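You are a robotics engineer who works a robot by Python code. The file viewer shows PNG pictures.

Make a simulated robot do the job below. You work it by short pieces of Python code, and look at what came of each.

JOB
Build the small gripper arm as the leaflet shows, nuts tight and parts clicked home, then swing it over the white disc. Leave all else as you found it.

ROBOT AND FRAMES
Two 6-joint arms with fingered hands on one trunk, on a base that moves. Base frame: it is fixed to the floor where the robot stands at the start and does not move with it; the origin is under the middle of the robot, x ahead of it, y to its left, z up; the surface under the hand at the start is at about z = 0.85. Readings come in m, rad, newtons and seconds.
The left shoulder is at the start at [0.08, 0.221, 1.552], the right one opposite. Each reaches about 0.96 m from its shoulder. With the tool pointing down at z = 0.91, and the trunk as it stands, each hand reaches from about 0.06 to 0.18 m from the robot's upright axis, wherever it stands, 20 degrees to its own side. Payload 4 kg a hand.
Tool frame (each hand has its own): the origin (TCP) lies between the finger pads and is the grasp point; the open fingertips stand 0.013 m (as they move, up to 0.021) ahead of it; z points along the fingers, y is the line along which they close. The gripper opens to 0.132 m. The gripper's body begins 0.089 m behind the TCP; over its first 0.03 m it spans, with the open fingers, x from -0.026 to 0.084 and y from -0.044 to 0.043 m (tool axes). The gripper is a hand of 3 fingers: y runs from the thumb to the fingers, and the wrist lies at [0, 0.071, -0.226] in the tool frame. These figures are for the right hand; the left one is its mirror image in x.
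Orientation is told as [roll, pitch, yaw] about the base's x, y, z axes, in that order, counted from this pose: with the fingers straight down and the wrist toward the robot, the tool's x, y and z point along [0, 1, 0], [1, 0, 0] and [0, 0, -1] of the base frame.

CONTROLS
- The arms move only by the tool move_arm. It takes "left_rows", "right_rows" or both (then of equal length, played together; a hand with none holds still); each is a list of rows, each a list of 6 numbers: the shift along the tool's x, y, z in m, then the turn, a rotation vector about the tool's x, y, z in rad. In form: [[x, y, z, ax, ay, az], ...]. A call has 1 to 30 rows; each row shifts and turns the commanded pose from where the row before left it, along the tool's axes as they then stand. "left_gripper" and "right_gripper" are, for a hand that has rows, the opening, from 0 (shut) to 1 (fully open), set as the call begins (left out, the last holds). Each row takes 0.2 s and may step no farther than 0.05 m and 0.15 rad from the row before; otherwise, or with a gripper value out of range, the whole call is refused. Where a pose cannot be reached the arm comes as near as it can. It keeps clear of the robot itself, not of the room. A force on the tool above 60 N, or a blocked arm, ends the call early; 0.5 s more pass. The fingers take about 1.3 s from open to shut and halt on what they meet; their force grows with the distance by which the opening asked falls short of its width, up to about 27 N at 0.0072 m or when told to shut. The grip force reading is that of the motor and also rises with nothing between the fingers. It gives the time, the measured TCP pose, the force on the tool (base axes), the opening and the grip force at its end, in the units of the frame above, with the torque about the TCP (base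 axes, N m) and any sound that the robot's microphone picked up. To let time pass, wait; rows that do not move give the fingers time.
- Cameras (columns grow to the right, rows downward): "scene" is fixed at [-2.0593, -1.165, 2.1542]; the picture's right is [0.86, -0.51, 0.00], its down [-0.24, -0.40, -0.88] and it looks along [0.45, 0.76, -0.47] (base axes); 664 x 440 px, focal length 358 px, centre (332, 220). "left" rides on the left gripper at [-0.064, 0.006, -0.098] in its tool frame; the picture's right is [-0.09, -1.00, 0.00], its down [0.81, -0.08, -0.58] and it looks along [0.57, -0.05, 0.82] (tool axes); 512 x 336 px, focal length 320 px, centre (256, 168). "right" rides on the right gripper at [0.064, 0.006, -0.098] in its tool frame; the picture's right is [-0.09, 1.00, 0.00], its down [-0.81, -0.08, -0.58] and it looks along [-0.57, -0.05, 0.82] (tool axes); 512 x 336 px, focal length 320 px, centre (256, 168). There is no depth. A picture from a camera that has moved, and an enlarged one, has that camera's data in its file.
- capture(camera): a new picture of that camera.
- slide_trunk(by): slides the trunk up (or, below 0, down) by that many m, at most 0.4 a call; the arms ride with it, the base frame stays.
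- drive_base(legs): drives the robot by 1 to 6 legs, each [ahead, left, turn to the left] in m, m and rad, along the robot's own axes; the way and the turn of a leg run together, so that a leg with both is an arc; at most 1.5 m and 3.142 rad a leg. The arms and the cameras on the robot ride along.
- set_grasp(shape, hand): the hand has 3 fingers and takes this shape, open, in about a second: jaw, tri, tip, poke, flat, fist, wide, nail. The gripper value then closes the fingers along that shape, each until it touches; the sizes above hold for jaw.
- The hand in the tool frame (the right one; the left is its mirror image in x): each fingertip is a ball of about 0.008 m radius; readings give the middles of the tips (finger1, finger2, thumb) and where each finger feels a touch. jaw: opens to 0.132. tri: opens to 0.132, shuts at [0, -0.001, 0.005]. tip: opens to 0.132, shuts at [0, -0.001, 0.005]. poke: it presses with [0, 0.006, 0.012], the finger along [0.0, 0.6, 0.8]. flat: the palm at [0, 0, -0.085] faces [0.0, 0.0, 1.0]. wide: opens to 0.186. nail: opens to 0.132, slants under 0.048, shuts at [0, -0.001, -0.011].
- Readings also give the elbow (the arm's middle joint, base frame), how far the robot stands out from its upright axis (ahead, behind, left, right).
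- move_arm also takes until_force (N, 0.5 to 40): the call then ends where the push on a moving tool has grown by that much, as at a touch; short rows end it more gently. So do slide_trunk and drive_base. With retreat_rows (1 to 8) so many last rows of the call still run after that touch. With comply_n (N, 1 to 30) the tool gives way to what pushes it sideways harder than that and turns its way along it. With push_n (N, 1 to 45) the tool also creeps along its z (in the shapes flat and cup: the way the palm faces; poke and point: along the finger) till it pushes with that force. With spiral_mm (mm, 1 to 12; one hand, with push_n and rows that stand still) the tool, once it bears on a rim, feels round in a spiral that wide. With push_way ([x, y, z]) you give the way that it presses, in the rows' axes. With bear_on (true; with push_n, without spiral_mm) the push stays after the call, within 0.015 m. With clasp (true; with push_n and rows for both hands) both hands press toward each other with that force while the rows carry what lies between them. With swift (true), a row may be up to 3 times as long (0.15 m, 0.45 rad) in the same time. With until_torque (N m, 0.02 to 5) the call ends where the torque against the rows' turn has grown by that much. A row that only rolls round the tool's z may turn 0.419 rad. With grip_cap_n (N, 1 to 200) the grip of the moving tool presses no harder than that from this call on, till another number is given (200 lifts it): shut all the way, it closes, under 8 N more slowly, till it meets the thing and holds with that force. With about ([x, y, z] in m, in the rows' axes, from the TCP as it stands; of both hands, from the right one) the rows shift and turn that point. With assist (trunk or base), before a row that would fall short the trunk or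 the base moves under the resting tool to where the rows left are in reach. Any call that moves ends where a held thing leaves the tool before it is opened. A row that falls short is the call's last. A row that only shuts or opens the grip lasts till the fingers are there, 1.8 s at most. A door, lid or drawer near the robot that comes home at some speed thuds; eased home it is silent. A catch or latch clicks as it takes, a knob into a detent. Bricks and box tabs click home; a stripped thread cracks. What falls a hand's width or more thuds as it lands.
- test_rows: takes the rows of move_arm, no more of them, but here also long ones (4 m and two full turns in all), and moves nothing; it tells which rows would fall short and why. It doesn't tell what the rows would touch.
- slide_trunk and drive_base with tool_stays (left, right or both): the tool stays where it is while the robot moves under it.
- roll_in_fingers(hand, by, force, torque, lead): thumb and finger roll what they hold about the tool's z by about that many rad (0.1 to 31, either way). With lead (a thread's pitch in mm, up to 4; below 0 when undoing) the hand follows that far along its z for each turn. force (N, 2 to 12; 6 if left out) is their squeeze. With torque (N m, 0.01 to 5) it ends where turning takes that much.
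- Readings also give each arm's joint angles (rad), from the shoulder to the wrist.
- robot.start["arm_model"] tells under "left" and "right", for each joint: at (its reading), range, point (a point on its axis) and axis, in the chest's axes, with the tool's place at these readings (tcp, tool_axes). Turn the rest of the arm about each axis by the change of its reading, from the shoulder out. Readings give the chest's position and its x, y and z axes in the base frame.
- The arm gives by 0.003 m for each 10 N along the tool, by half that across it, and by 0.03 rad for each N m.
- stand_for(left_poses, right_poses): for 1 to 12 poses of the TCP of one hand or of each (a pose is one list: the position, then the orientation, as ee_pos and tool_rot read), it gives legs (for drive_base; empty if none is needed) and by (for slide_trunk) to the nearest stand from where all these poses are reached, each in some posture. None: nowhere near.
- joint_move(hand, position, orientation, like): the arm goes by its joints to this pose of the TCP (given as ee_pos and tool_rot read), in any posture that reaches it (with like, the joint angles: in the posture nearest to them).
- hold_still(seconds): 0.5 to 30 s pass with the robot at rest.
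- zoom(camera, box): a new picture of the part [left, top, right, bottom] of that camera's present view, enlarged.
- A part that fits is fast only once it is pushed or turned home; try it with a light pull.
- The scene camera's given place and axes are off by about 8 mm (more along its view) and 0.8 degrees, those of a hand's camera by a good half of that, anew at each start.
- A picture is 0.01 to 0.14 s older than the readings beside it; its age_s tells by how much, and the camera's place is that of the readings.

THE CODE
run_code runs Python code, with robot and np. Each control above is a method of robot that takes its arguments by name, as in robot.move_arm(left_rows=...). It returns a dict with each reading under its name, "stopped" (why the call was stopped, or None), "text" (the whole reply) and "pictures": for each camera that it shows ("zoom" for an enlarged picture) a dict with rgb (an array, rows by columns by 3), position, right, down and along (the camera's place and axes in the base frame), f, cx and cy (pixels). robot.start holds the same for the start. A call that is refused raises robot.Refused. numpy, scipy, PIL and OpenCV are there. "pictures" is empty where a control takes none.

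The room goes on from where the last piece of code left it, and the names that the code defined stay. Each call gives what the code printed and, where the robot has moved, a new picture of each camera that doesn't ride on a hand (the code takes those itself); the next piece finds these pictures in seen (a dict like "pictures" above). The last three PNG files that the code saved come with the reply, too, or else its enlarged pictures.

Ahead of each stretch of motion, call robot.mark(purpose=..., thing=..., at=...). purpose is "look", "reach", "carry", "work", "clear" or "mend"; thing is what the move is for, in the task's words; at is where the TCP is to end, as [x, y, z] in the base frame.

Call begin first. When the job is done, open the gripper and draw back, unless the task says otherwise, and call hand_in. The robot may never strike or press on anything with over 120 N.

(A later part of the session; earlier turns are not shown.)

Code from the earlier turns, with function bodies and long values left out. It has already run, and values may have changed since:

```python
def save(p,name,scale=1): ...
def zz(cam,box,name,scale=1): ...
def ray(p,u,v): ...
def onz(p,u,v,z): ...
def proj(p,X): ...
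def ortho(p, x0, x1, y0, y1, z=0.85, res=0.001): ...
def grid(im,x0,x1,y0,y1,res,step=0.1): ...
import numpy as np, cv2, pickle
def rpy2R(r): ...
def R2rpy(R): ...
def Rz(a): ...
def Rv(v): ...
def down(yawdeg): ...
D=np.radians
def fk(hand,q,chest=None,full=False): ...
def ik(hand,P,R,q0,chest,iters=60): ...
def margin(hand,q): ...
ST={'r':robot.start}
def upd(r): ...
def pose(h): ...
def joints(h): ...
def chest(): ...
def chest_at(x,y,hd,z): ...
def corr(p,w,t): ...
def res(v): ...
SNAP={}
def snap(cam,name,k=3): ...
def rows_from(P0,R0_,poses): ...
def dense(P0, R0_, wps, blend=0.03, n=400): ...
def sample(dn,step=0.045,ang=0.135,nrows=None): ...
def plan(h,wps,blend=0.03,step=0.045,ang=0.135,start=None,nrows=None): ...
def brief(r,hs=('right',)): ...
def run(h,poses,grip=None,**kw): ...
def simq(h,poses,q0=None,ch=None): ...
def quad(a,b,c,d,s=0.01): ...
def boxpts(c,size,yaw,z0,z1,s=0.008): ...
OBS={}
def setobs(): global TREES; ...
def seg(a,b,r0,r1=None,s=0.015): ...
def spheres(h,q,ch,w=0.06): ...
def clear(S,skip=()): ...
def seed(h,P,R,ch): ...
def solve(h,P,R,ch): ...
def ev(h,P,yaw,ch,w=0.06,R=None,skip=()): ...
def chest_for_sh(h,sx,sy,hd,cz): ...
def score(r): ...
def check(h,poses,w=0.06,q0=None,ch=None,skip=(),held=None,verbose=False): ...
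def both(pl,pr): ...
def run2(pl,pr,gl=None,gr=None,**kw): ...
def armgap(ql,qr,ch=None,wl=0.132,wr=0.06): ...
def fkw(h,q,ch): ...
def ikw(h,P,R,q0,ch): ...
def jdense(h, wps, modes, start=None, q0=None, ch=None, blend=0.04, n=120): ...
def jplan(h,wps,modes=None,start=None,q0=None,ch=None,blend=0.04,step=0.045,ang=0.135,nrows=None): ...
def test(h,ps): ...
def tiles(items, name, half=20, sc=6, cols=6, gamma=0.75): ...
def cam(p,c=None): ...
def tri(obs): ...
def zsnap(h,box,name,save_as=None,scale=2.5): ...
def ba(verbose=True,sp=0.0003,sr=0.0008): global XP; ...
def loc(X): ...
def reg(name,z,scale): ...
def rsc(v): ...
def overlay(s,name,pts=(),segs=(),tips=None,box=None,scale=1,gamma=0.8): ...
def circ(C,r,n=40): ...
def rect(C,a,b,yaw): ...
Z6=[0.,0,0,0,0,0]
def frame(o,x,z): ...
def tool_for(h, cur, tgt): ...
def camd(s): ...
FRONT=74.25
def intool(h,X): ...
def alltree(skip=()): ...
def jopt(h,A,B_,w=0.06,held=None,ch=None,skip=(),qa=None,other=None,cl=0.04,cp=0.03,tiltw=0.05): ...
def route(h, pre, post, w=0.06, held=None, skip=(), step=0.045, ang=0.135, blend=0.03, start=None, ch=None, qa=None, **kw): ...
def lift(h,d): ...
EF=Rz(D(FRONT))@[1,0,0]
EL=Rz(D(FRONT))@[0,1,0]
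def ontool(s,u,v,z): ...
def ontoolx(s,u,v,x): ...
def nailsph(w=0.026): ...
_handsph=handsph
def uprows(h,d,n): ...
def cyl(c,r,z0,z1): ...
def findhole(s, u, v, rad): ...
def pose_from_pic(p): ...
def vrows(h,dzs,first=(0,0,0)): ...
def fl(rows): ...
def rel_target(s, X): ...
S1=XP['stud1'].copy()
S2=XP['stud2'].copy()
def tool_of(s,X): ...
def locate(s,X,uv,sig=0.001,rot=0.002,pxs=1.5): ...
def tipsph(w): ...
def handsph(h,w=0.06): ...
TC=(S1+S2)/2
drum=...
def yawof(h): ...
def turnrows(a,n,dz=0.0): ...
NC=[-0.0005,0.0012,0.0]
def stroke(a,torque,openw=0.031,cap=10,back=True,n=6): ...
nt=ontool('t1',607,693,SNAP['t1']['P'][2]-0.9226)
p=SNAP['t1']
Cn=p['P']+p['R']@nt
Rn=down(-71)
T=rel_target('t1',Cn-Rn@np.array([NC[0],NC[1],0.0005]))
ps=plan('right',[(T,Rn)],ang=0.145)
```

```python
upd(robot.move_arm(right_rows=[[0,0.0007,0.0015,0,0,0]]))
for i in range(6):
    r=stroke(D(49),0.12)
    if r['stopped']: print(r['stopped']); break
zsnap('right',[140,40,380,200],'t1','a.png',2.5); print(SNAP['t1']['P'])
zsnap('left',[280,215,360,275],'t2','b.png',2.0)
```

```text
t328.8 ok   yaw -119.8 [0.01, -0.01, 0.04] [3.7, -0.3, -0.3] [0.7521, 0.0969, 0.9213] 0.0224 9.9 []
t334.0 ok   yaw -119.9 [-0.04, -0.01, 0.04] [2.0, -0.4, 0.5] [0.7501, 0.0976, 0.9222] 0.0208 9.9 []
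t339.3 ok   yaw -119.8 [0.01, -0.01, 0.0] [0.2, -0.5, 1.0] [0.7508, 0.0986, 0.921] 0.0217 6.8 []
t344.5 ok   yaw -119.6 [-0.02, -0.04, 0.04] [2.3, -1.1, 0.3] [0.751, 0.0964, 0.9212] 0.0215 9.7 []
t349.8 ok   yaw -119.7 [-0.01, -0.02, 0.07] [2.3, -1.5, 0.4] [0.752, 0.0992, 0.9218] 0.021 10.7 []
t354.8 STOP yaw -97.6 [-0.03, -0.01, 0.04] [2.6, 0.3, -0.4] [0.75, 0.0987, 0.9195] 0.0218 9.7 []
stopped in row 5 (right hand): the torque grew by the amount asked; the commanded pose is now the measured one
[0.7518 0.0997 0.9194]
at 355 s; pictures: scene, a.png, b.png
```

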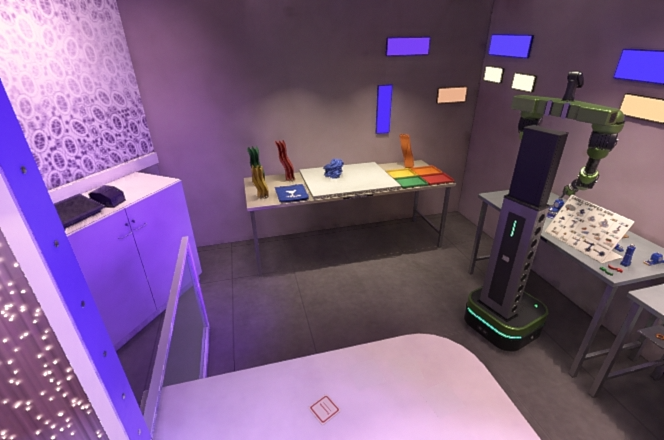

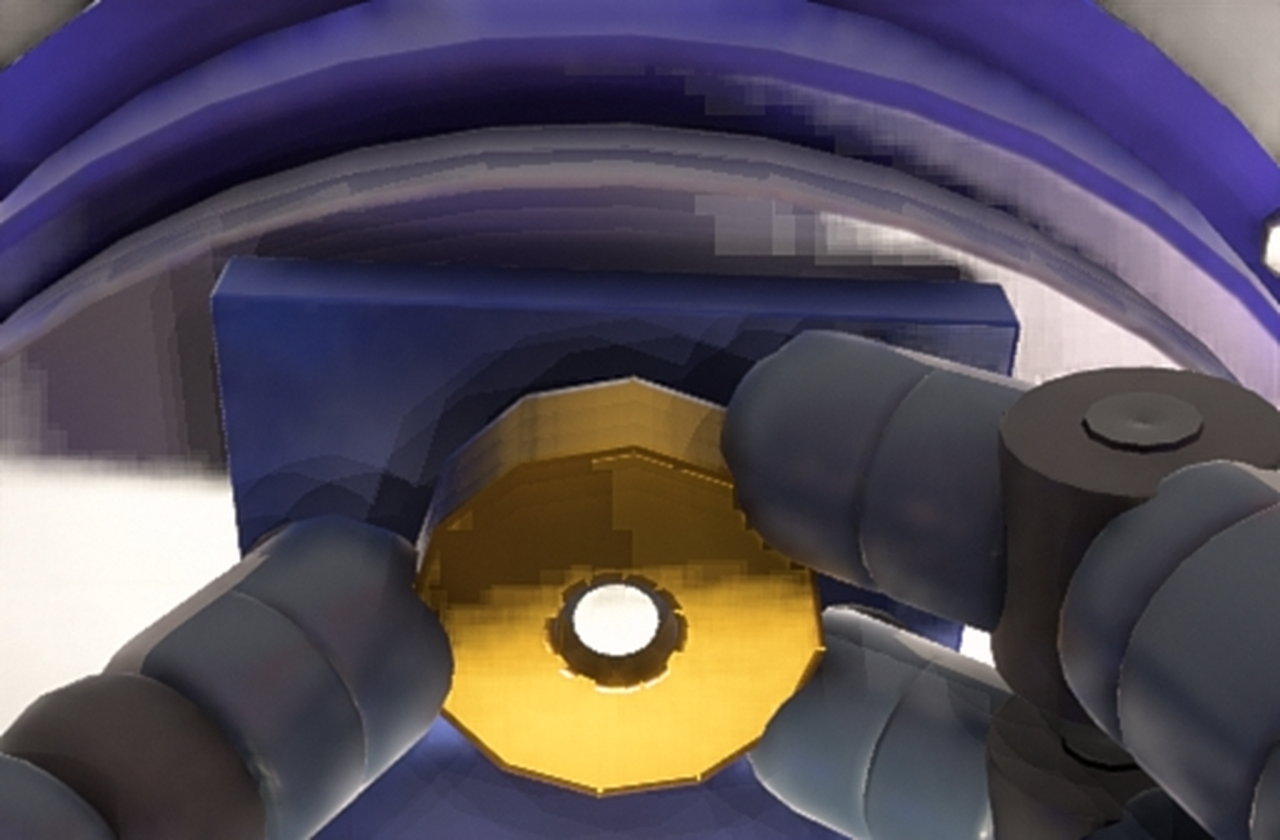

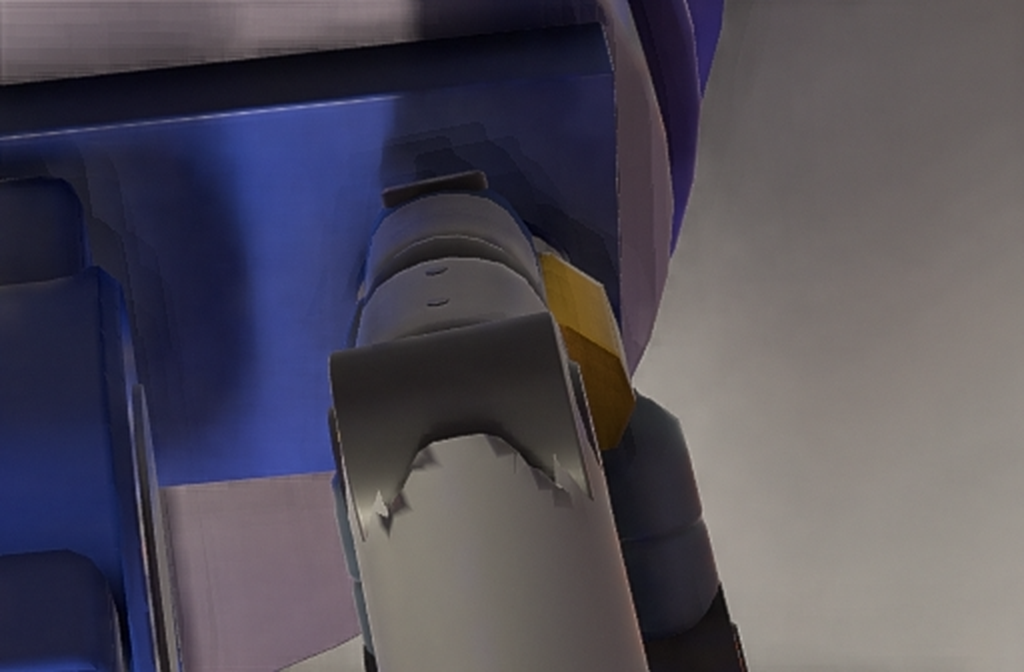

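```python
r=brief(robot.move_arm(right_rows=[Z6,Z6],right_gripper=0.0,grip_cap_n=200))
for i in range(3):
    r=robot.move_arm(right_rows=turnrows(D(7),2),about=NC,until_torque=0.5); brief(r)
    if r['stopped'] or r['right_moment'][2]>0.45: break
zsnap('right',[140,40,380,200],'t1','a.png',2.5)
```

```text
> right joints allow a turn about the tool's z of: [0.698, -0.698]
 t=355.5 right pos [0.75, 0.0989, 0.9192] rpy [  0.   -0.2 -97.5] F [3.2, 1.0, -0.1] M [-0.08, -0.02, 0.05] w 0.0212 gf 27.5
    {'right_mean force': [2.97, 0.41, 0.15], 'right_touch': [[0.0078, 0.0125, 0.005], [-0.0075, 0.0131, 0.0051], [-0.0006, -0.0122, 0.0033]]}
  > right joints allow a turn about the tool's z of: [0.698, -0.698]
 t=356.5 right pos [0.7503, 0.0987, 0.9193] rpy [   0.    -0.1 -104.2] F [3.1, 1.4, 0.2] M [-0.01, -0.03, 0.2] w 0.0212 gf 26.9
    {'right_touch': [[0.0076, 0.0126, 0.0043], [-0.0078, 0.0126, 0.0052], [-0.0003, -0.0115, 0.0028]]}
  > right joints allow a turn about the tool's z of: [0.524, -0.873]
 t=357.3 right pos [0.751, 0.0977, 0.9203] rpy [   0.     0.1 -111.3] F [2.1, 2.2, 0.7] M [-0.06, 0.0, 0.21] w 0.0212 gf 27.0
    {'right_touch': [[0.0076, 0.0125, 0.0053], [-0.0069, 0.0124, 0.0055], [-0.0004, -0.0118, 0.003]]}
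  > right joints allow a turn about the tool's z of: [0.349, -1.047]
 t=358.3 right pos [0.7513, 0.0976, 0.9202] rpy [  -0.1   -0.3 -118.1] F [2.1, 1.7, 0.8] M [-0.02, 0.02, 0.29] w 0.0212 gf 27.6
    {'right_touch': [[0.0072, 0.0127, 0.0049], [-0.0077, 0.0136, 0.0047], [0.0, -0.0119, 0.0029]]}
at 358 s; pictures: scene, a.png
```

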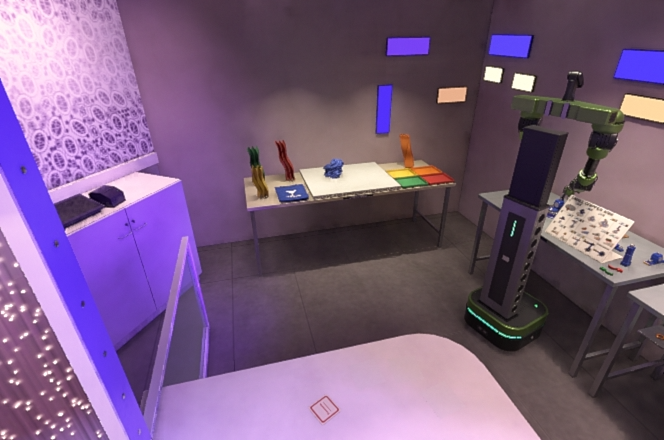

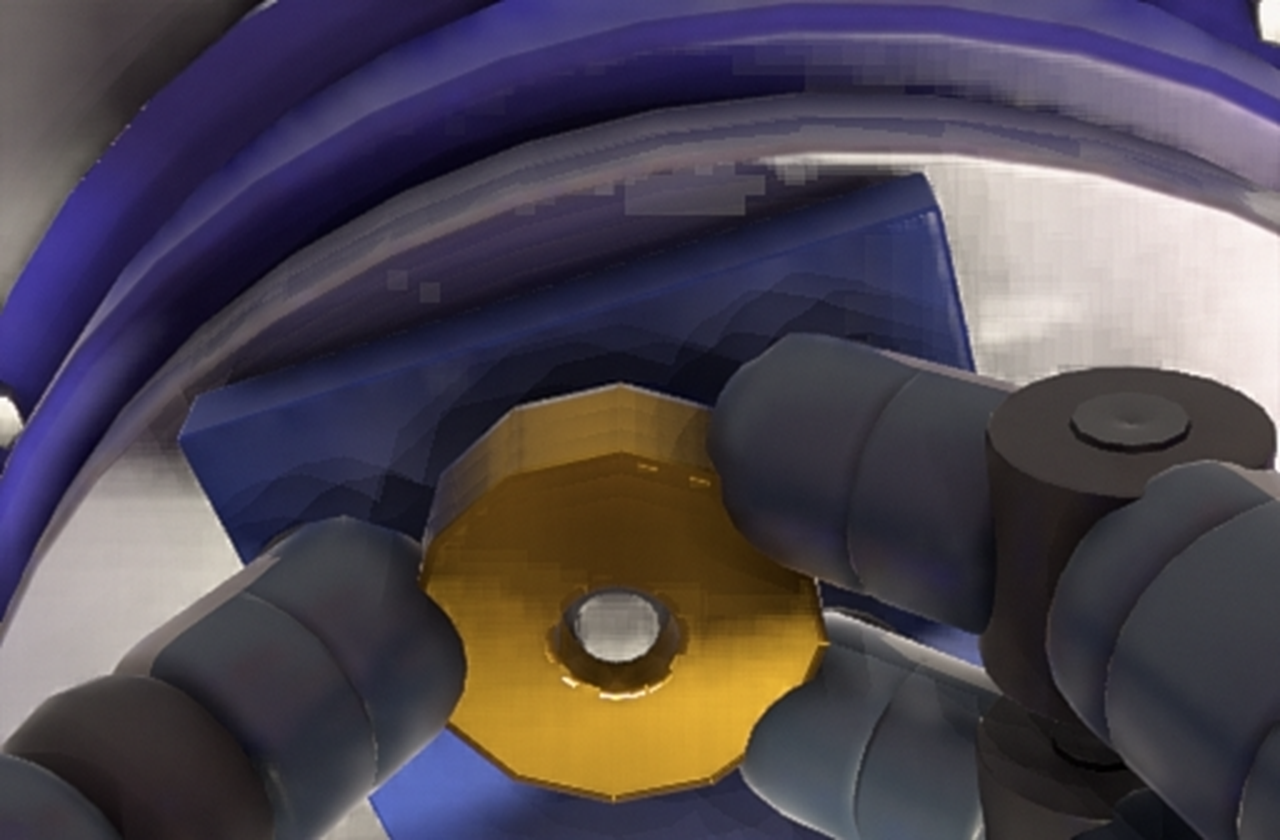

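```python
def regrip(a):
    r=robot.move_arm(right_rows=[Z6]+turnrows(-a,6),right_gripper=0.031/0.132,about=NC); upd(r)
    r=brief(robot.move_arm(right_rows=[Z6,Z6],right_gripper=0.0,grip_cap_n=200))
regrip(D(46))
zsnap('right',[190,90,330,200],'t0','b.png',1.5)
for i in range(6):
    r=robot.move_arm(right_rows=turnrows(D(8),2),about=NC,until_torque=0.6); brief(r)
    if r['stopped'] or r['right_moment'][2]>0.55: break
zsnap('right',[190,90,330,200],'t1','a.png',1.5)
```

```text
> right joints allow a turn about the tool's z of: [1.222, -0.175]
 t=362.0 right pos [0.7498, 0.0985, 0.9195] rpy [ -0.1  -0.1 -72.5] F [0.4, 1.2, 0.1] M [-0.07, -0.01, 0.03] w 0.0208 gf 26.6
    {'right_mean force': [0.0, 0.08, 0.09], 'right_touch': [[0.0086, 0.0143, 0.0055], [-0.0077, 0.0139, 0.0053], [0.0002, -0.0124, 0.0032]]}
  > right joints allow a turn about the tool's z of: [1.047, -0.349]
 t=363.0 right pos [0.7503, 0.0985, 0.9196] rpy [  0.1  -0.1 -80.3] F [1.1, 3.8, 0.6] M [-0.03, -0.01, 0.26] w 0.0204 gf 27.1
    {'right_touch': [[0.0077, 0.0146, 0.0049], [-0.008, 0.0123, 0.0049], [-0.0006, -0.0126, 0.0035]]}
  > right joints allow a turn about the tool's z of: [0.873, -0.524]
 t=363.9 right pos [0.7515, 0.099, 0.9208] rpy [  0.2  -0.2 -87.7] F [1.7, 2.8, 0.2] M [-0.09, -0.04, 0.36] w 0.0204 gf 27.3
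    {'right_touch': [[0.0075, 0.0139, 0.0048], [-0.009, 0.0124, 0.0054], [0.0003, -0.0114, 0.0028]]}
  > right joints allow a turn about the tool's z of: [0.698, -0.698]
 t=364.8 right pos [0.7517, 0.0989, 0.9209] rpy [ -0.2  -0.3 -95.4] F [4.3, 2.8, -0.7] M [-0.05, -0.02, 0.43] w 0.0207 gf 27.3
    {'right_touch': [[0.0081, 0.0142, 0.0054], [-0.0081, 0.0135, 0.0045], [0.001, -0.0118, 0.0033]]}
  > right joints allow a turn about the tool's z of: [0.698, -0.698]
 t=365.7 right pos [0.7515, 0.0998, 0.9199] rpy [   0.2   -0.3 -103.4] F [3.5, 2.0, -1.0] M [-0.05, 0.0, 0.56] w 0.0207 gf 27.2
    {'right_touch': [[0.008, 0.0149, 0.005], [-0.0088, 0.0132, 0.0041], [0.0004, -0.0118, 0.003]]}
at 366 s; pictures: scene, b.png, a.png
```

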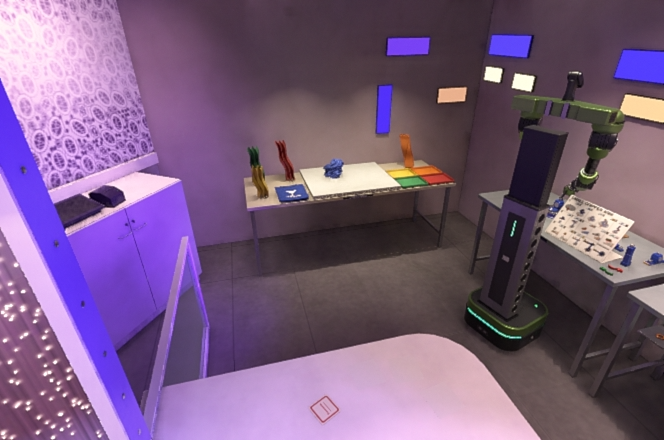

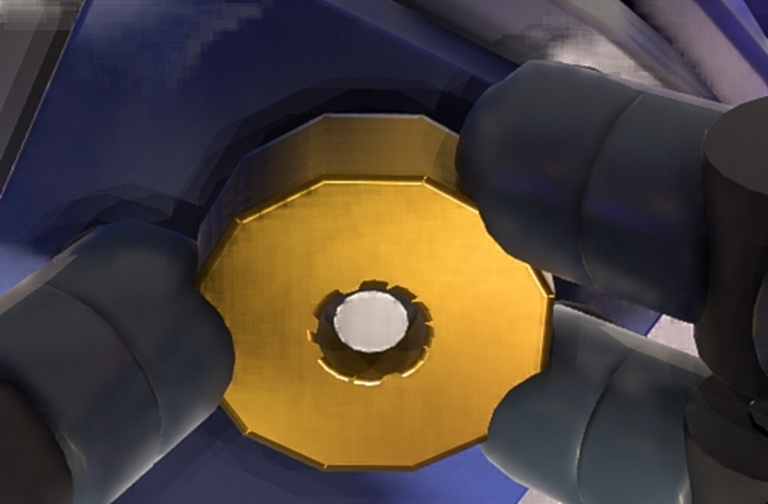

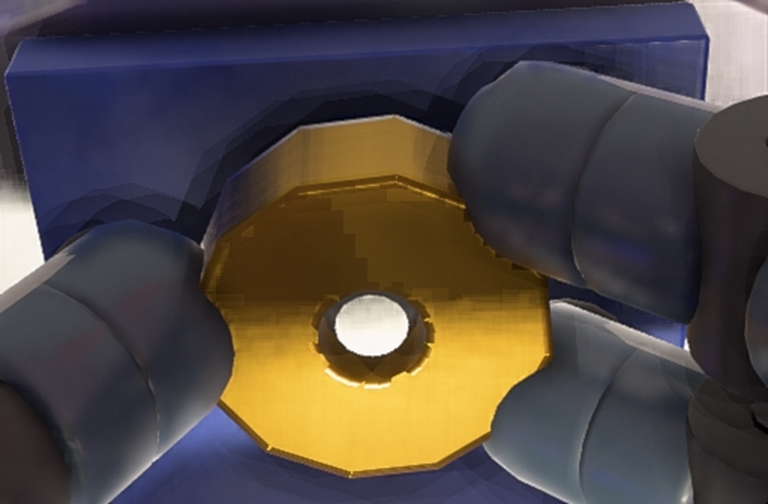

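```python
for i in range(2):
    r=robot.move_arm(right_rows=turnrows(D(7),2),about=NC,until_torque=0.4); brief(r)
    if r['stopped'] or r['right_moment'][2]>0.68: break
zsnap('right',[190,90,330,200],'t1','a.png',1.5)
```

```text
> right joints allow a turn about the tool's z of: [0.524, -0.873]
 t=366.8 right pos [0.7525, 0.0986, 0.9206] rpy [   0.2   -0.1 -110.5] F [3.4, -0.2, 0.0] M [-0.05, 0.01, 0.65] w 0.02 gf 26.5
    {'right_touch': [[0.0085, 0.0145, 0.0051], [-0.0092, 0.0126, 0.0054], [0.0006, -0.0138, 0.0038]]}
  > right joints allow a turn about the tool's z of: [0.349, -1.047]
 t=367.6 right pos [0.7525, 0.0984, 0.9209] rpy [   0.3   -0.3 -117. ] F [4.8, -0.6, -0.3] M [0.01, -0.03, 0.63] w 0.0197 gf 27.1
    {'right_touch': [[0.0077, 0.0135, 0.0041], [-0.0091, 0.0133, 0.0053], [0.0008, -0.0129, 0.0032]]}
at 368 s; pictures: scene, a.png
```

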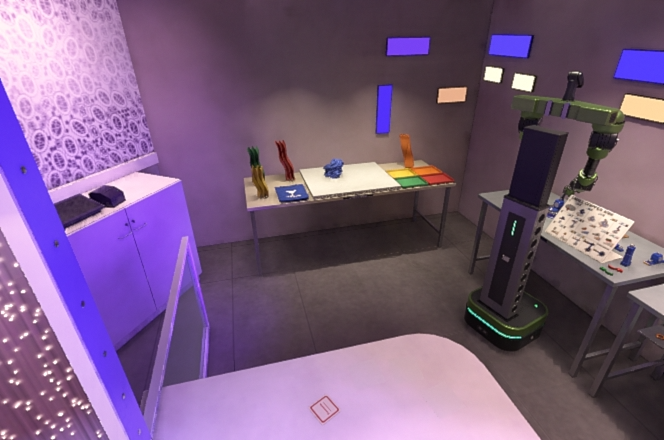

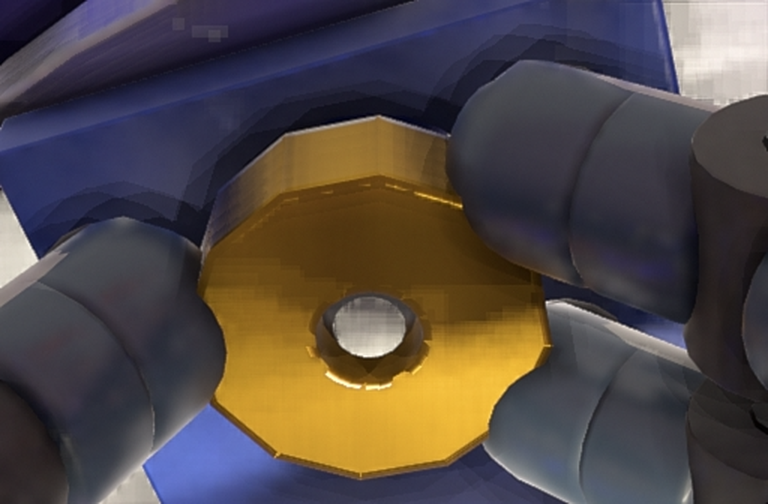

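```python
robot.mark(purpose='clear',thing='far nut',at=list(pose('right')[0]+[0,0,0.035]))
r=brief(robot.move_arm(right_rows=[Z6],right_gripper=0.04/0.132))
OBS['nutA']=cyl(S1,0.015,0.904,0.92); setobs()
for yw in range(50,121,10):
  for z in [0.921,0.955]:
    q,e=solve('right',np.array([S2[0],S2[1],z]),down(yw),chest())
    a,H=spheres('right',q,chest(),0.033)
    print(yw,z,round(e,4),'m%.2f'%margin('right',q),'q4 %.2f'%q[3],'arm',np.round(clear(a)[0],3),'hand',clear(H,('tt',)))
N2=XP['nut2'].copy()
for yw in [70,74,80,85,90]:
    q=ev('right',(N2[0],N2[1],0.874),yw,chest(),0.04,skip=('tray','nut2')); print(yw,None if q is None else (round(q[0],2),q[1],q[2][3]))
```

```text
> right joints allow a turn about the tool's z of: [0.349, -1.047]
 t=369.6 right pos [0.7522, 0.0982, 0.9209] rpy [   0.3   -0.5 -116.1] F [-0.1, 0.1, -0.5] M [-0.01, 0.0, 0.0] w 0.0402 gf 0.0
    {'right_mean force': [0.88, 0.33, -0.3]}
50 0.921 0.0 m0.12 q4 0.54 arm 0.081 hand (np.float64(-0.000873375122854108), 'shoulder')
50 0.955 0.0203 m0.00 q4 0.79 arm 0.074 hand (np.float64(0.000460813475726617), 'shoulder')
60 0.921 0.0 m0.12 q4 0.57 arm 0.08 hand (np.float64(0.005374332244742524), 'shoulder')
60 0.955 0.0149 m0.00 q4 0.81 arm 0.074 hand (np.float64(0.005968728719883829), 'shoulder')
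70 0.921 0.0 m0.13 q4 0.62 arm 0.077 hand (np.float64(0.012026421254728057), 'shoulder')
70 0.955 0.0054 m0.00 q4 0.84 arm 0.074 hand (np.float64(0.012508372485998374), 'shoulder')
80 0.921 0.0 m0.16 q4 0.68 arm 0.073 hand (np.float64(0.018430013606585936), 'shoulder')
80 0.955 0.0 m0.02 q4 0.88 arm 0.072 hand (np.float64(0.018582570244066086), 'shoulder')
90 0.921 0.0 m0.19 q4 0.75 arm 0.069 hand (np.float64(0.016439318459083467), 'shoulder')
90 0.955 0.0 m0.07 q4 0.93 arm 0.07 hand (np.float64(0.02019716129942422), 'shoulder')
100 0.921 0.0 m0.24 q4 0.82 arm 0.065 hand (np.float64(0.010359142467279342), 'shoulder')
100 0.955 0.0 m0.13 q4 0.99 arm 0.068 hand (np.float64(0.015408655412006887), 'shoulder')
110 0.921 0.0 m0.30 q4 0.89 arm 0.062 hand (np.float64(0.0044508635701417006), 'shoulder')
110 0.955 0.0 m0.20 q4 1.05 arm 0.066 hand (np.float64(0.010622131332543874), 'shoulder')
120 0.921 0.0 m0.38 q4 0.96 arm 0.06 hand (np.float64(-0.0010603364855939698), 'shoulder')
120 0.955 0.0 m0.28 q4 1.11 arm 0.065 hand (np.float64(0.006346473681313695), 'shoulder')
70 (np.float64(0.55), (np.float64(0.010530028838196087), 'ridges'), np.float64(0.5800388271574397))
74 (np.float64(0.6), (np.float64(0.009456844276332034), 'ridges'), np.float64(0.630121066558536))
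80 (np.float64(0.66), (np.float64(0.007969336054695719), 'ridges'), np.float64(0.6963913377270053))
85 (np.float64(0.71), (np.float64(0.006548195958276442), 'ridges'), np.float64(0.7456228314577513))
90 (np.float64(0.76), (np.float64(0.005005586938612335), 'ridges'), np.float64(0.7906411410950587))
at 370 s; pictures: scene
```

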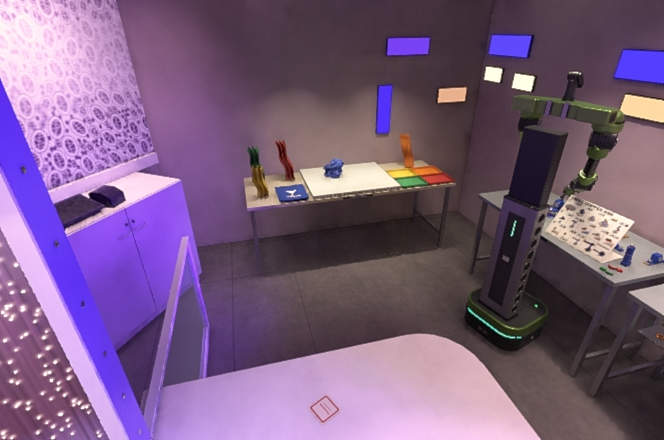

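```python
HN=np.array([N2[0],N2[1],0.905]); P,R_=pose('right')
up=uprows('right',0.03,2)
ps=up+route('right',[(P+[0,0,0.04]-0.015*EL-0.015*EF,down(-108))],[(HN+[0,0,0.015],down(76)),(HN,down(76))],w=0.04,blend=0.02,start=up[-1],ang=0.145)
check('right',ps,0.04,verbose=True); test('right',ps)
```

```text
0 [0.7522 0.0982 0.9329] [-0.48  0.39  0.    1.03  0.5  -0.89  2.3 ] m0.70 c0.007 nutA e0.0000
1 [0.7522 0.0982 0.9509] [-0.48  0.37  0.    1.1   0.48 -0.95  2.33] m0.67 c0.010 shoulder e0.0000
2 [0.7584 0.0872 0.9568] [-0.45  0.38  0.    1.11  0.54 -1.01  2.21] m0.79 c0.024 shoulder e0.0000
3 [0.7636 0.0684 0.9607] [-0.39  0.41  0.    1.08  0.62 -1.13  2.04] m0.88 c0.028 nutA e0.0000
4 [0.7662 0.0499 0.9602] [-0.35  0.43  0.    1.04  0.67 -1.24  1.87] m0.77 c0.029 nutA e0.0000
5 [0.7699 0.0321 0.9593] [-0.31  0.46  0.    1.    0.69 -1.34  1.72] m0.67 c0.035 nutA e0.0000
6 [0.7741 0.0146 0.9579] [-0.27  0.49  0.    0.95  0.7  -1.43  1.56] m0.58 c0.045 nutA e0.0000
7 [ 0.7781 -0.0027  0.956 ] [-0.24  0.52  0.    0.89  0.69 -1.51  1.41] m0.49 c0.053 tt e0.0000
8 [ 0.7817 -0.0199  0.9535] [-0.22  0.54  0.    0.84  0.66 -1.59  1.26] m0.42 c0.049 wrist e0.0000
9 [ 0.7845 -0.0371  0.9507] [-0.19  0.57  0.    0.79  0.62 -1.65  1.1 ] m0.36 c0.045 wrist e0.0000
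10 [ 0.7862 -0.0542  0.9478] [-0.17  0.6   0.    0.73  0.56 -1.71  0.95] m0.30 c0.045 wrist e0.0000
11 [ 0.787  -0.0714  0.9447] [-0.15  0.62  0.    0.68  0.49 -1.76  0.8 ] m0.25 c0.048 palm e0.0000
12 [ 0.7869 -0.0886  0.9417] [-0.14  0.64  0.    0.64  0.41 -1.79  0.65] m0.21 c0.043 palm e0.0000
13 [ 0.786  -0.1057  0.9388] [-0.12  0.66  0.    0.6   0.32 -1.82  0.5 ] m0.18 c0.040 palm e0.0000
14 [ 0.7847 -0.1228  0.9361] [-0.11  0.68  0.    0.56  0.22 -1.85  0.35] m0.16 c0.037 palm e0.0000
15 [ 0.7831 -0.1399  0.9335] [-0.09  0.69  0.    0.53  0.12 -1.86  0.2 ] m0.15 c0.034 palm e0.0000
16 [ 0.7814 -0.1568  0.9309] [-0.08  0.69  0.    0.51  0.02 -1.86  0.05] m0.15 c0.033 palm e0.0000
17 [ 0.7799 -0.1737  0.9284] [-0.07  0.69  0.    0.51 -0.08 -1.86 -0.1 ] m0.15 c0.031 palm e0.0000
18 [ 0.7787 -0.1904  0.926 ] [-0.06  0.68  0.    0.51 -0.18 -1.84 -0.24] m0.17 c0.030 palm e0.0000
19 [ 0.7776 -0.207   0.9235] [-0.04  0.67  0.    0.53 -0.27 -1.82 -0.39] m0.19 c0.030 palm e0.0000
20 [ 0.7766 -0.2236  0.9211] [-0.03  0.65  0.    0.56 -0.36 -1.79 -0.54] m0.22 c0.036 palm e0.0000
21 [ 0.7756 -0.2403  0.9189] [-0.01  0.62  0.    0.6  -0.45 -1.75 -0.69] m0.25 c0.039 smotor e0.0000
22 [ 0.7742 -0.257   0.9171] [ 0.01  0.58  0.    0.66 -0.52 -1.71 -0.84] m0.30 c0.035 nut2 e0.0000
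23 [ 0.772  -0.274   0.9163] [ 0.03  0.54  0.    0.73 -0.59 -1.65 -0.99] m0.35 c0.030 nut2 e0.0000
24 [ 0.7688 -0.2912  0.9169] [ 0.05  0.48  0.    0.83 -0.64 -1.59 -1.14] m0.41 c0.030 nut2 e0.0000
25 [ 0.7649 -0.306   0.9178] [ 0.08  0.43  0.    0.91 -0.68 -1.53 -1.27] m0.48 c0.032 nut2 e0.0000
26 [ 0.7635 -0.311   0.905 ] [ 0.08  0.44  0.    0.87 -0.69 -1.47 -1.28] m0.54 c0.021 nut2 e0.0000
right: 27 rows, ikerr 0.0000, margin 0.15 @16, clear 0.007 nutA @0, dq 0.18
  test: every row is in reach
at 370 s; pictures: scene
```

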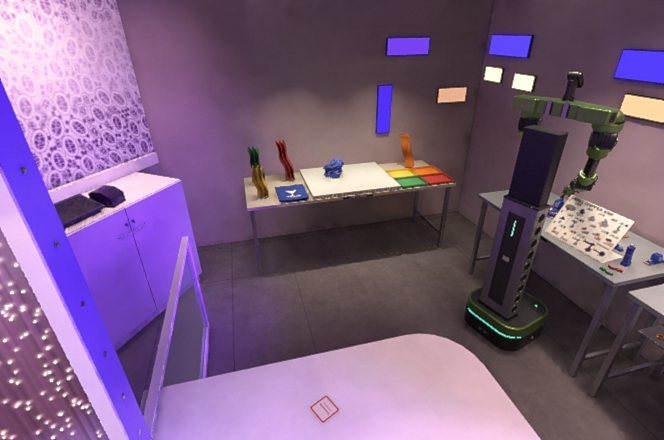

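```python
import os
import dis,inspect
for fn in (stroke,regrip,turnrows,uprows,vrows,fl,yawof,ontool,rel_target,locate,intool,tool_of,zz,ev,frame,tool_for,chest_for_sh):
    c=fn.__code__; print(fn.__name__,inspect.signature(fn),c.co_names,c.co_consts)
print(NC, len(ps), ps[0][0], ps[-1][0], R2rpy(ps[-1][1]))
check('right',ps,0.04,skip=('nutA','shoulder','tt','nut2','tray','ridges'))
print(list(SNAP))
print(ST['r']['text'])
```

```text
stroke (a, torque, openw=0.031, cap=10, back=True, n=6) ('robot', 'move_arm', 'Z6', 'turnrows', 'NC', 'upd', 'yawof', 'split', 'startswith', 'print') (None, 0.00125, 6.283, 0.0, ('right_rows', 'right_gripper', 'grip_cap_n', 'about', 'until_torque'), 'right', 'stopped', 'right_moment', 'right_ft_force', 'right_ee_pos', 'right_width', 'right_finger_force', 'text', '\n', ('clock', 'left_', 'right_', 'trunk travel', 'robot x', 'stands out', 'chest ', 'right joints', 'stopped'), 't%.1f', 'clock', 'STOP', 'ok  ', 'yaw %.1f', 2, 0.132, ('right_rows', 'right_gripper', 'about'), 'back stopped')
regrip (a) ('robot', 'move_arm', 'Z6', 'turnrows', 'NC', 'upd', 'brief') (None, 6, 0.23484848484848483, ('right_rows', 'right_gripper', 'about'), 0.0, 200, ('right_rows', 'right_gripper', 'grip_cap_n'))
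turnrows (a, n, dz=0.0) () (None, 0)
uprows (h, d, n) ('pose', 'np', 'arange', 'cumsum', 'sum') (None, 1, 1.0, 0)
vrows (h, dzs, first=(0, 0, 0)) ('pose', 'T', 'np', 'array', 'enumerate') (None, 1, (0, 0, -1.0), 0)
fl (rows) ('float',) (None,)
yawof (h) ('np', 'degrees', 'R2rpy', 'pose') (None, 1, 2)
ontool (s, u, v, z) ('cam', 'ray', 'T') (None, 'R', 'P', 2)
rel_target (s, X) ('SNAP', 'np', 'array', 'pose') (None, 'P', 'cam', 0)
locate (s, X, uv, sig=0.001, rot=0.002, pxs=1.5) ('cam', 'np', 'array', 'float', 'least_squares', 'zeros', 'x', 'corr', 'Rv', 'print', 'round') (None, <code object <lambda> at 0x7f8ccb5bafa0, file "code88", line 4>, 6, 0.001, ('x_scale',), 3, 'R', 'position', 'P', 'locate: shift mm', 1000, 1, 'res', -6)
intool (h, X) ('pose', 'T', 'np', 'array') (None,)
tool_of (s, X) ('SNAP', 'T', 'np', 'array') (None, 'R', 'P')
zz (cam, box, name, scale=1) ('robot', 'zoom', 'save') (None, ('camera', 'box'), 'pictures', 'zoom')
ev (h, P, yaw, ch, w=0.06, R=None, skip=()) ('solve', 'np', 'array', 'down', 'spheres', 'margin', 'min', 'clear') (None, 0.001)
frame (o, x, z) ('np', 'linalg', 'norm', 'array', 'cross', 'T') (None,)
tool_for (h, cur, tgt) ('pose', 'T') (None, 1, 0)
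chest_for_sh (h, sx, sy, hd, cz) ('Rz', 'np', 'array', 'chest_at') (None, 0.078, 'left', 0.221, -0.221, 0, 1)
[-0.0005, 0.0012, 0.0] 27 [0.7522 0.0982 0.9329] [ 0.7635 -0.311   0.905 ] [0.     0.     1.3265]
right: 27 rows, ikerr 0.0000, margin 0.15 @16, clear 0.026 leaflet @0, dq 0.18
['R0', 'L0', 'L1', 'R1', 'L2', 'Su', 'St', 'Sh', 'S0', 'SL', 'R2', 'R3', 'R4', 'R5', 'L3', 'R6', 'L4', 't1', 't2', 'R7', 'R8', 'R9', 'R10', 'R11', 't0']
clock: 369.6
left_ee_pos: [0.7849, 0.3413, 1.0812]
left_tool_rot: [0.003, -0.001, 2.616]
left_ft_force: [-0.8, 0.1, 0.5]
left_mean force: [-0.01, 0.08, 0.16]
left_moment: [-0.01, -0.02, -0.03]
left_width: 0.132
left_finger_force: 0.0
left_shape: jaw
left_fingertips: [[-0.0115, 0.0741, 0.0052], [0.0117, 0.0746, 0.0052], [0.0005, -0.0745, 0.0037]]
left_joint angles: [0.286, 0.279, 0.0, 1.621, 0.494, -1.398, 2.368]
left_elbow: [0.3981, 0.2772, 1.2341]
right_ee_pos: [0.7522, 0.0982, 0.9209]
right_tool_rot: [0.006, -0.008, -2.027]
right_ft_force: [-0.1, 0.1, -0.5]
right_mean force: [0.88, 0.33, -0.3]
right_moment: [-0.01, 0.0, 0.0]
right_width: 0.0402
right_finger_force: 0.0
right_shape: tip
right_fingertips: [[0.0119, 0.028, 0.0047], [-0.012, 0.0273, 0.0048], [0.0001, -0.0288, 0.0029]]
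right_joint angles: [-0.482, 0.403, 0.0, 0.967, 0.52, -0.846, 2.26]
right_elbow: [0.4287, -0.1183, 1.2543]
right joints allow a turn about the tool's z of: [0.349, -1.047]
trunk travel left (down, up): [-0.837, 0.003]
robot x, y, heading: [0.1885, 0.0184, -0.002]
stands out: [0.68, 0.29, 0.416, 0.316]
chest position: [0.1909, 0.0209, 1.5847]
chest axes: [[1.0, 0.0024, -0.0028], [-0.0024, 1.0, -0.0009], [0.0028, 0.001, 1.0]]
at 370 s; pictures: none, as the robot has not moved
```

View /workdir/runs/start0/L1.png

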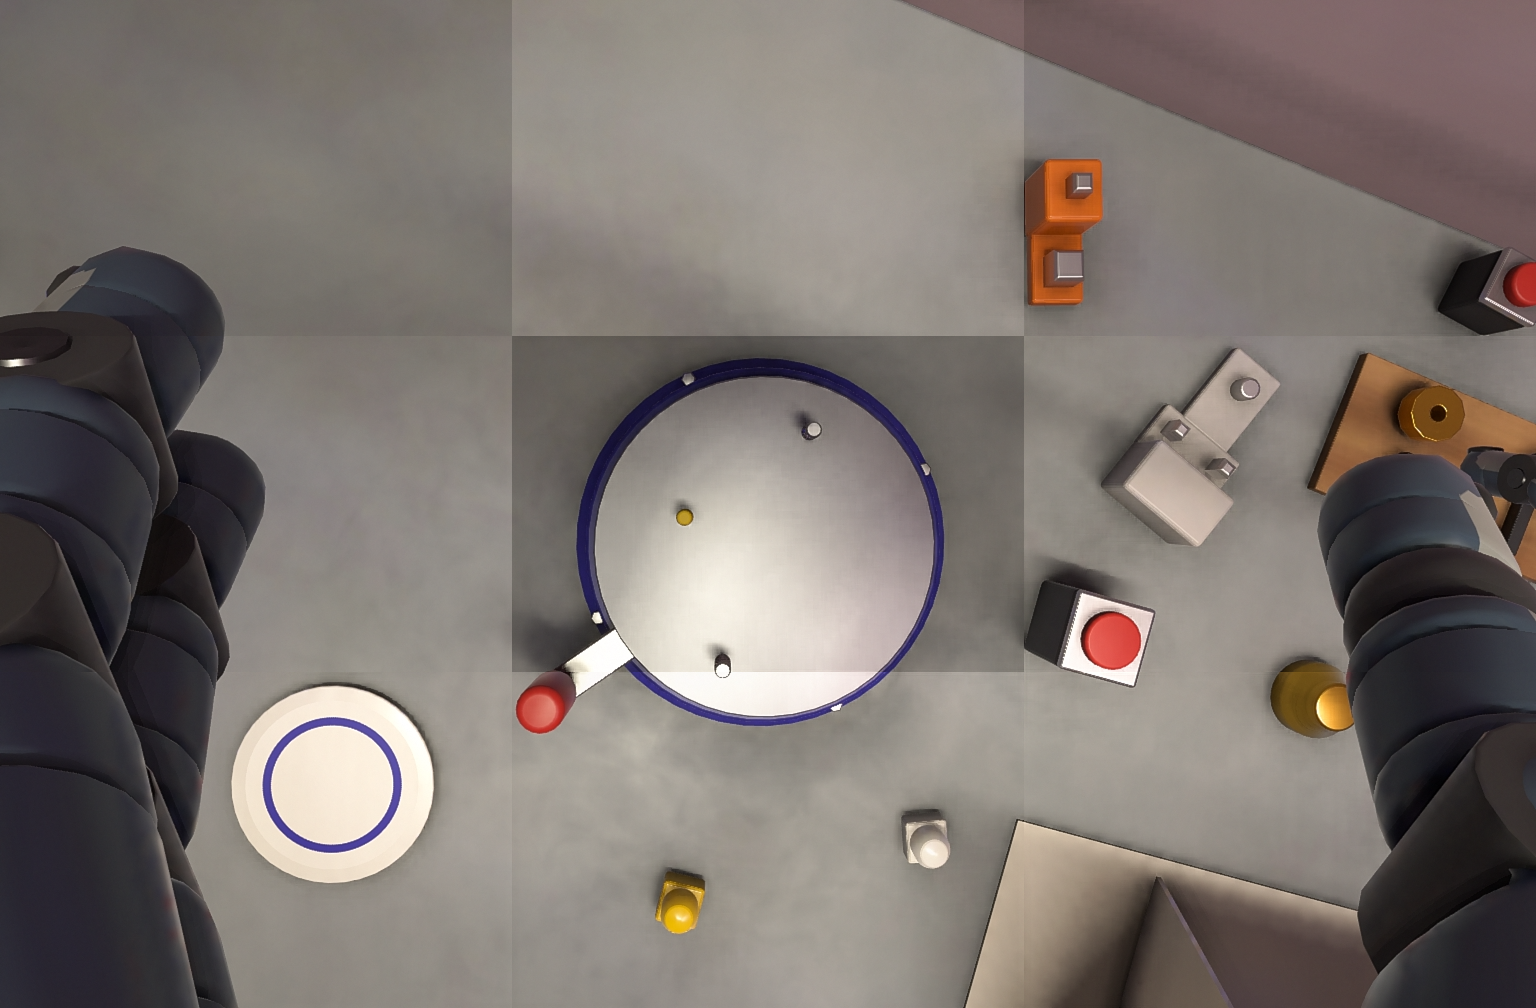

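```python
robot.mark(purpose='reach',thing='second brass nut',at=[0.7635,-0.311,0.8745])
r=run('right',ps)
p=snap('right','R12')
N2=np.array([0.7635,-0.311,0.8735])
overlay('R12','a.png',pts=[N2],segs=[circ(N2,0.015)])
```

```text
> right joints allow a turn about the tool's z of: [1.92, -1.396]
 t=376.3 right pos [0.7444, -0.3094, 0.9034] rpy [ 0.3 -0.5 73.6] F [-0.6, 0.4, -0.5] M [-0.01, -0.02, 0.02] w 0.0402 gf 0.0
at 376 s; pictures: scene, R12.png, a.png
```

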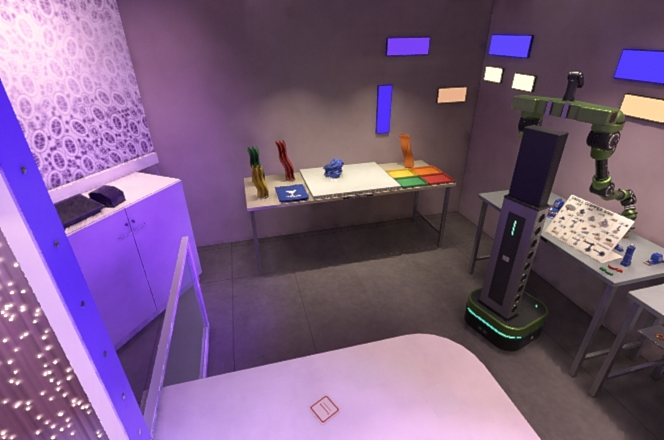

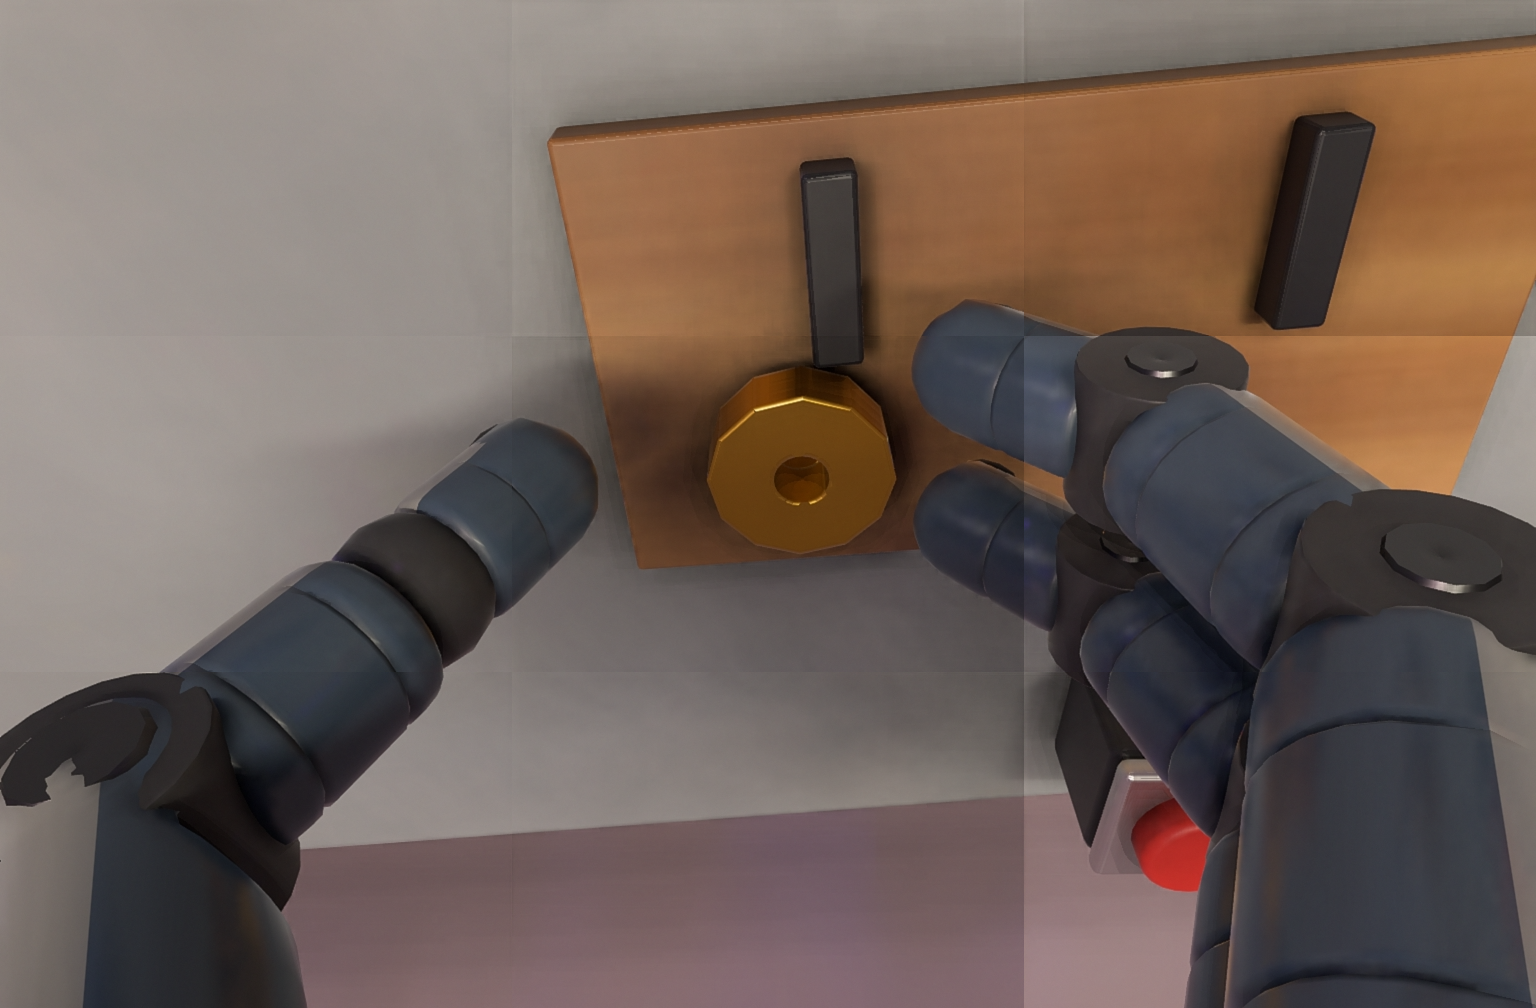

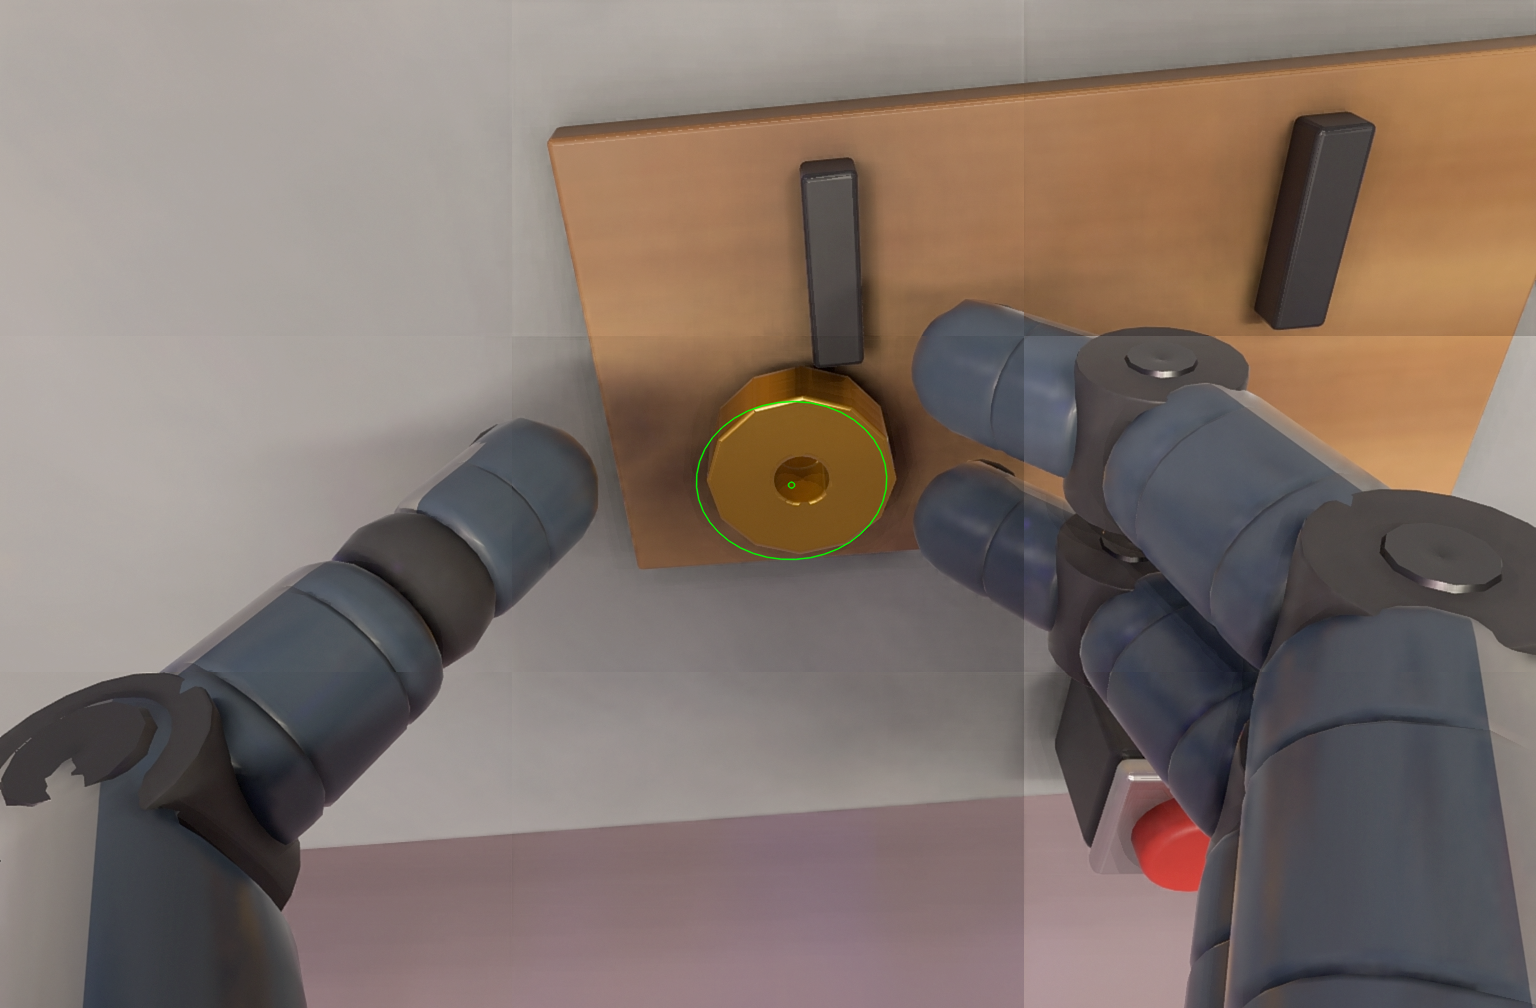

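```python
c=robot.capture(camera='right'); print([k for k in c if k!='pictures'][:50]); print(c['text'][:600])
X=onz(cam('R12'),801.5,479.5,0.8735); print(X, intool('right',X))
P,R=pose('right'); print(P,yawof('right'))
print(np.linalg.norm(c['pictures']['right']['position']-SNAP['R12']['position']))
```

```text
['stopped', 'text', 'taken']
taken
[ 0.7631 -0.3092  0.8735] [-0.018   0.0052  0.0299]
[ 0.7444 -0.3094  0.9034] 73.62507667431076
0.0
at 376 s; pictures: none, as the robot has not moved
```

```python
def campose(h):
    c=robot.capture(camera=h)['pictures'][h]; c0=SNAP['R12' if h=='right' else 'L4']
    F=lambda c: np.array([c['right'],c['down'],c['along']]).T
    R=F(c)@F(c0).T@c0['R']; P=np.array(c['position'])-R@(c0['R'].T@(np.array(c0['position'])-c0['P']))
    return P,R
print(tool_of('R12',SNAP['R12']['position']),tool_of('R11',SNAP['R11']['position']),tool_of('L4',SNAP['L4']['position']))
Rg=down(75); G=np.array([X[0],X[1],0.8745])-Rg@np.array([-0.0003,0.0015,0])
ps=plan('right',[(G+[0,0,0.016],Rg),(G,Rg)],blend=0.008,step=0.012)
check('right',ps,0.04,skip=('nut2','tray','ridges')); test('right',ps)
r=run('right',ps)
p=snap('right','R13')
print(ontool('R13',770,450,0.001))
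```

```text
[ 0.0638  0.0059 -0.0979] [ 0.0638  0.0059 -0.0979] [-0.0638  0.0059 -0.0979]
right: 5 rows, ikerr 0.0000, margin 0.51 @0, clear 0.038 leaflet @0, dq 0.08
  test: every row is in reach
  > right joints allow a turn about the tool's z of: [0.175, -1.396]
 t=377.9 right pos [0.7611, -0.3122, 0.8722] rpy [-0.1  0.2 74.7] F [0.1, 0.4, 1.5] M [0.02, -0.03, 0.05] w 0.0402 gf 0.1
    {'right_touch': [None, [-0.0108, 0.0278, 0.0147], None]}
[0.0047 0.0023 0.001 ]
at 378 s; pictures: scene, R13.png
```

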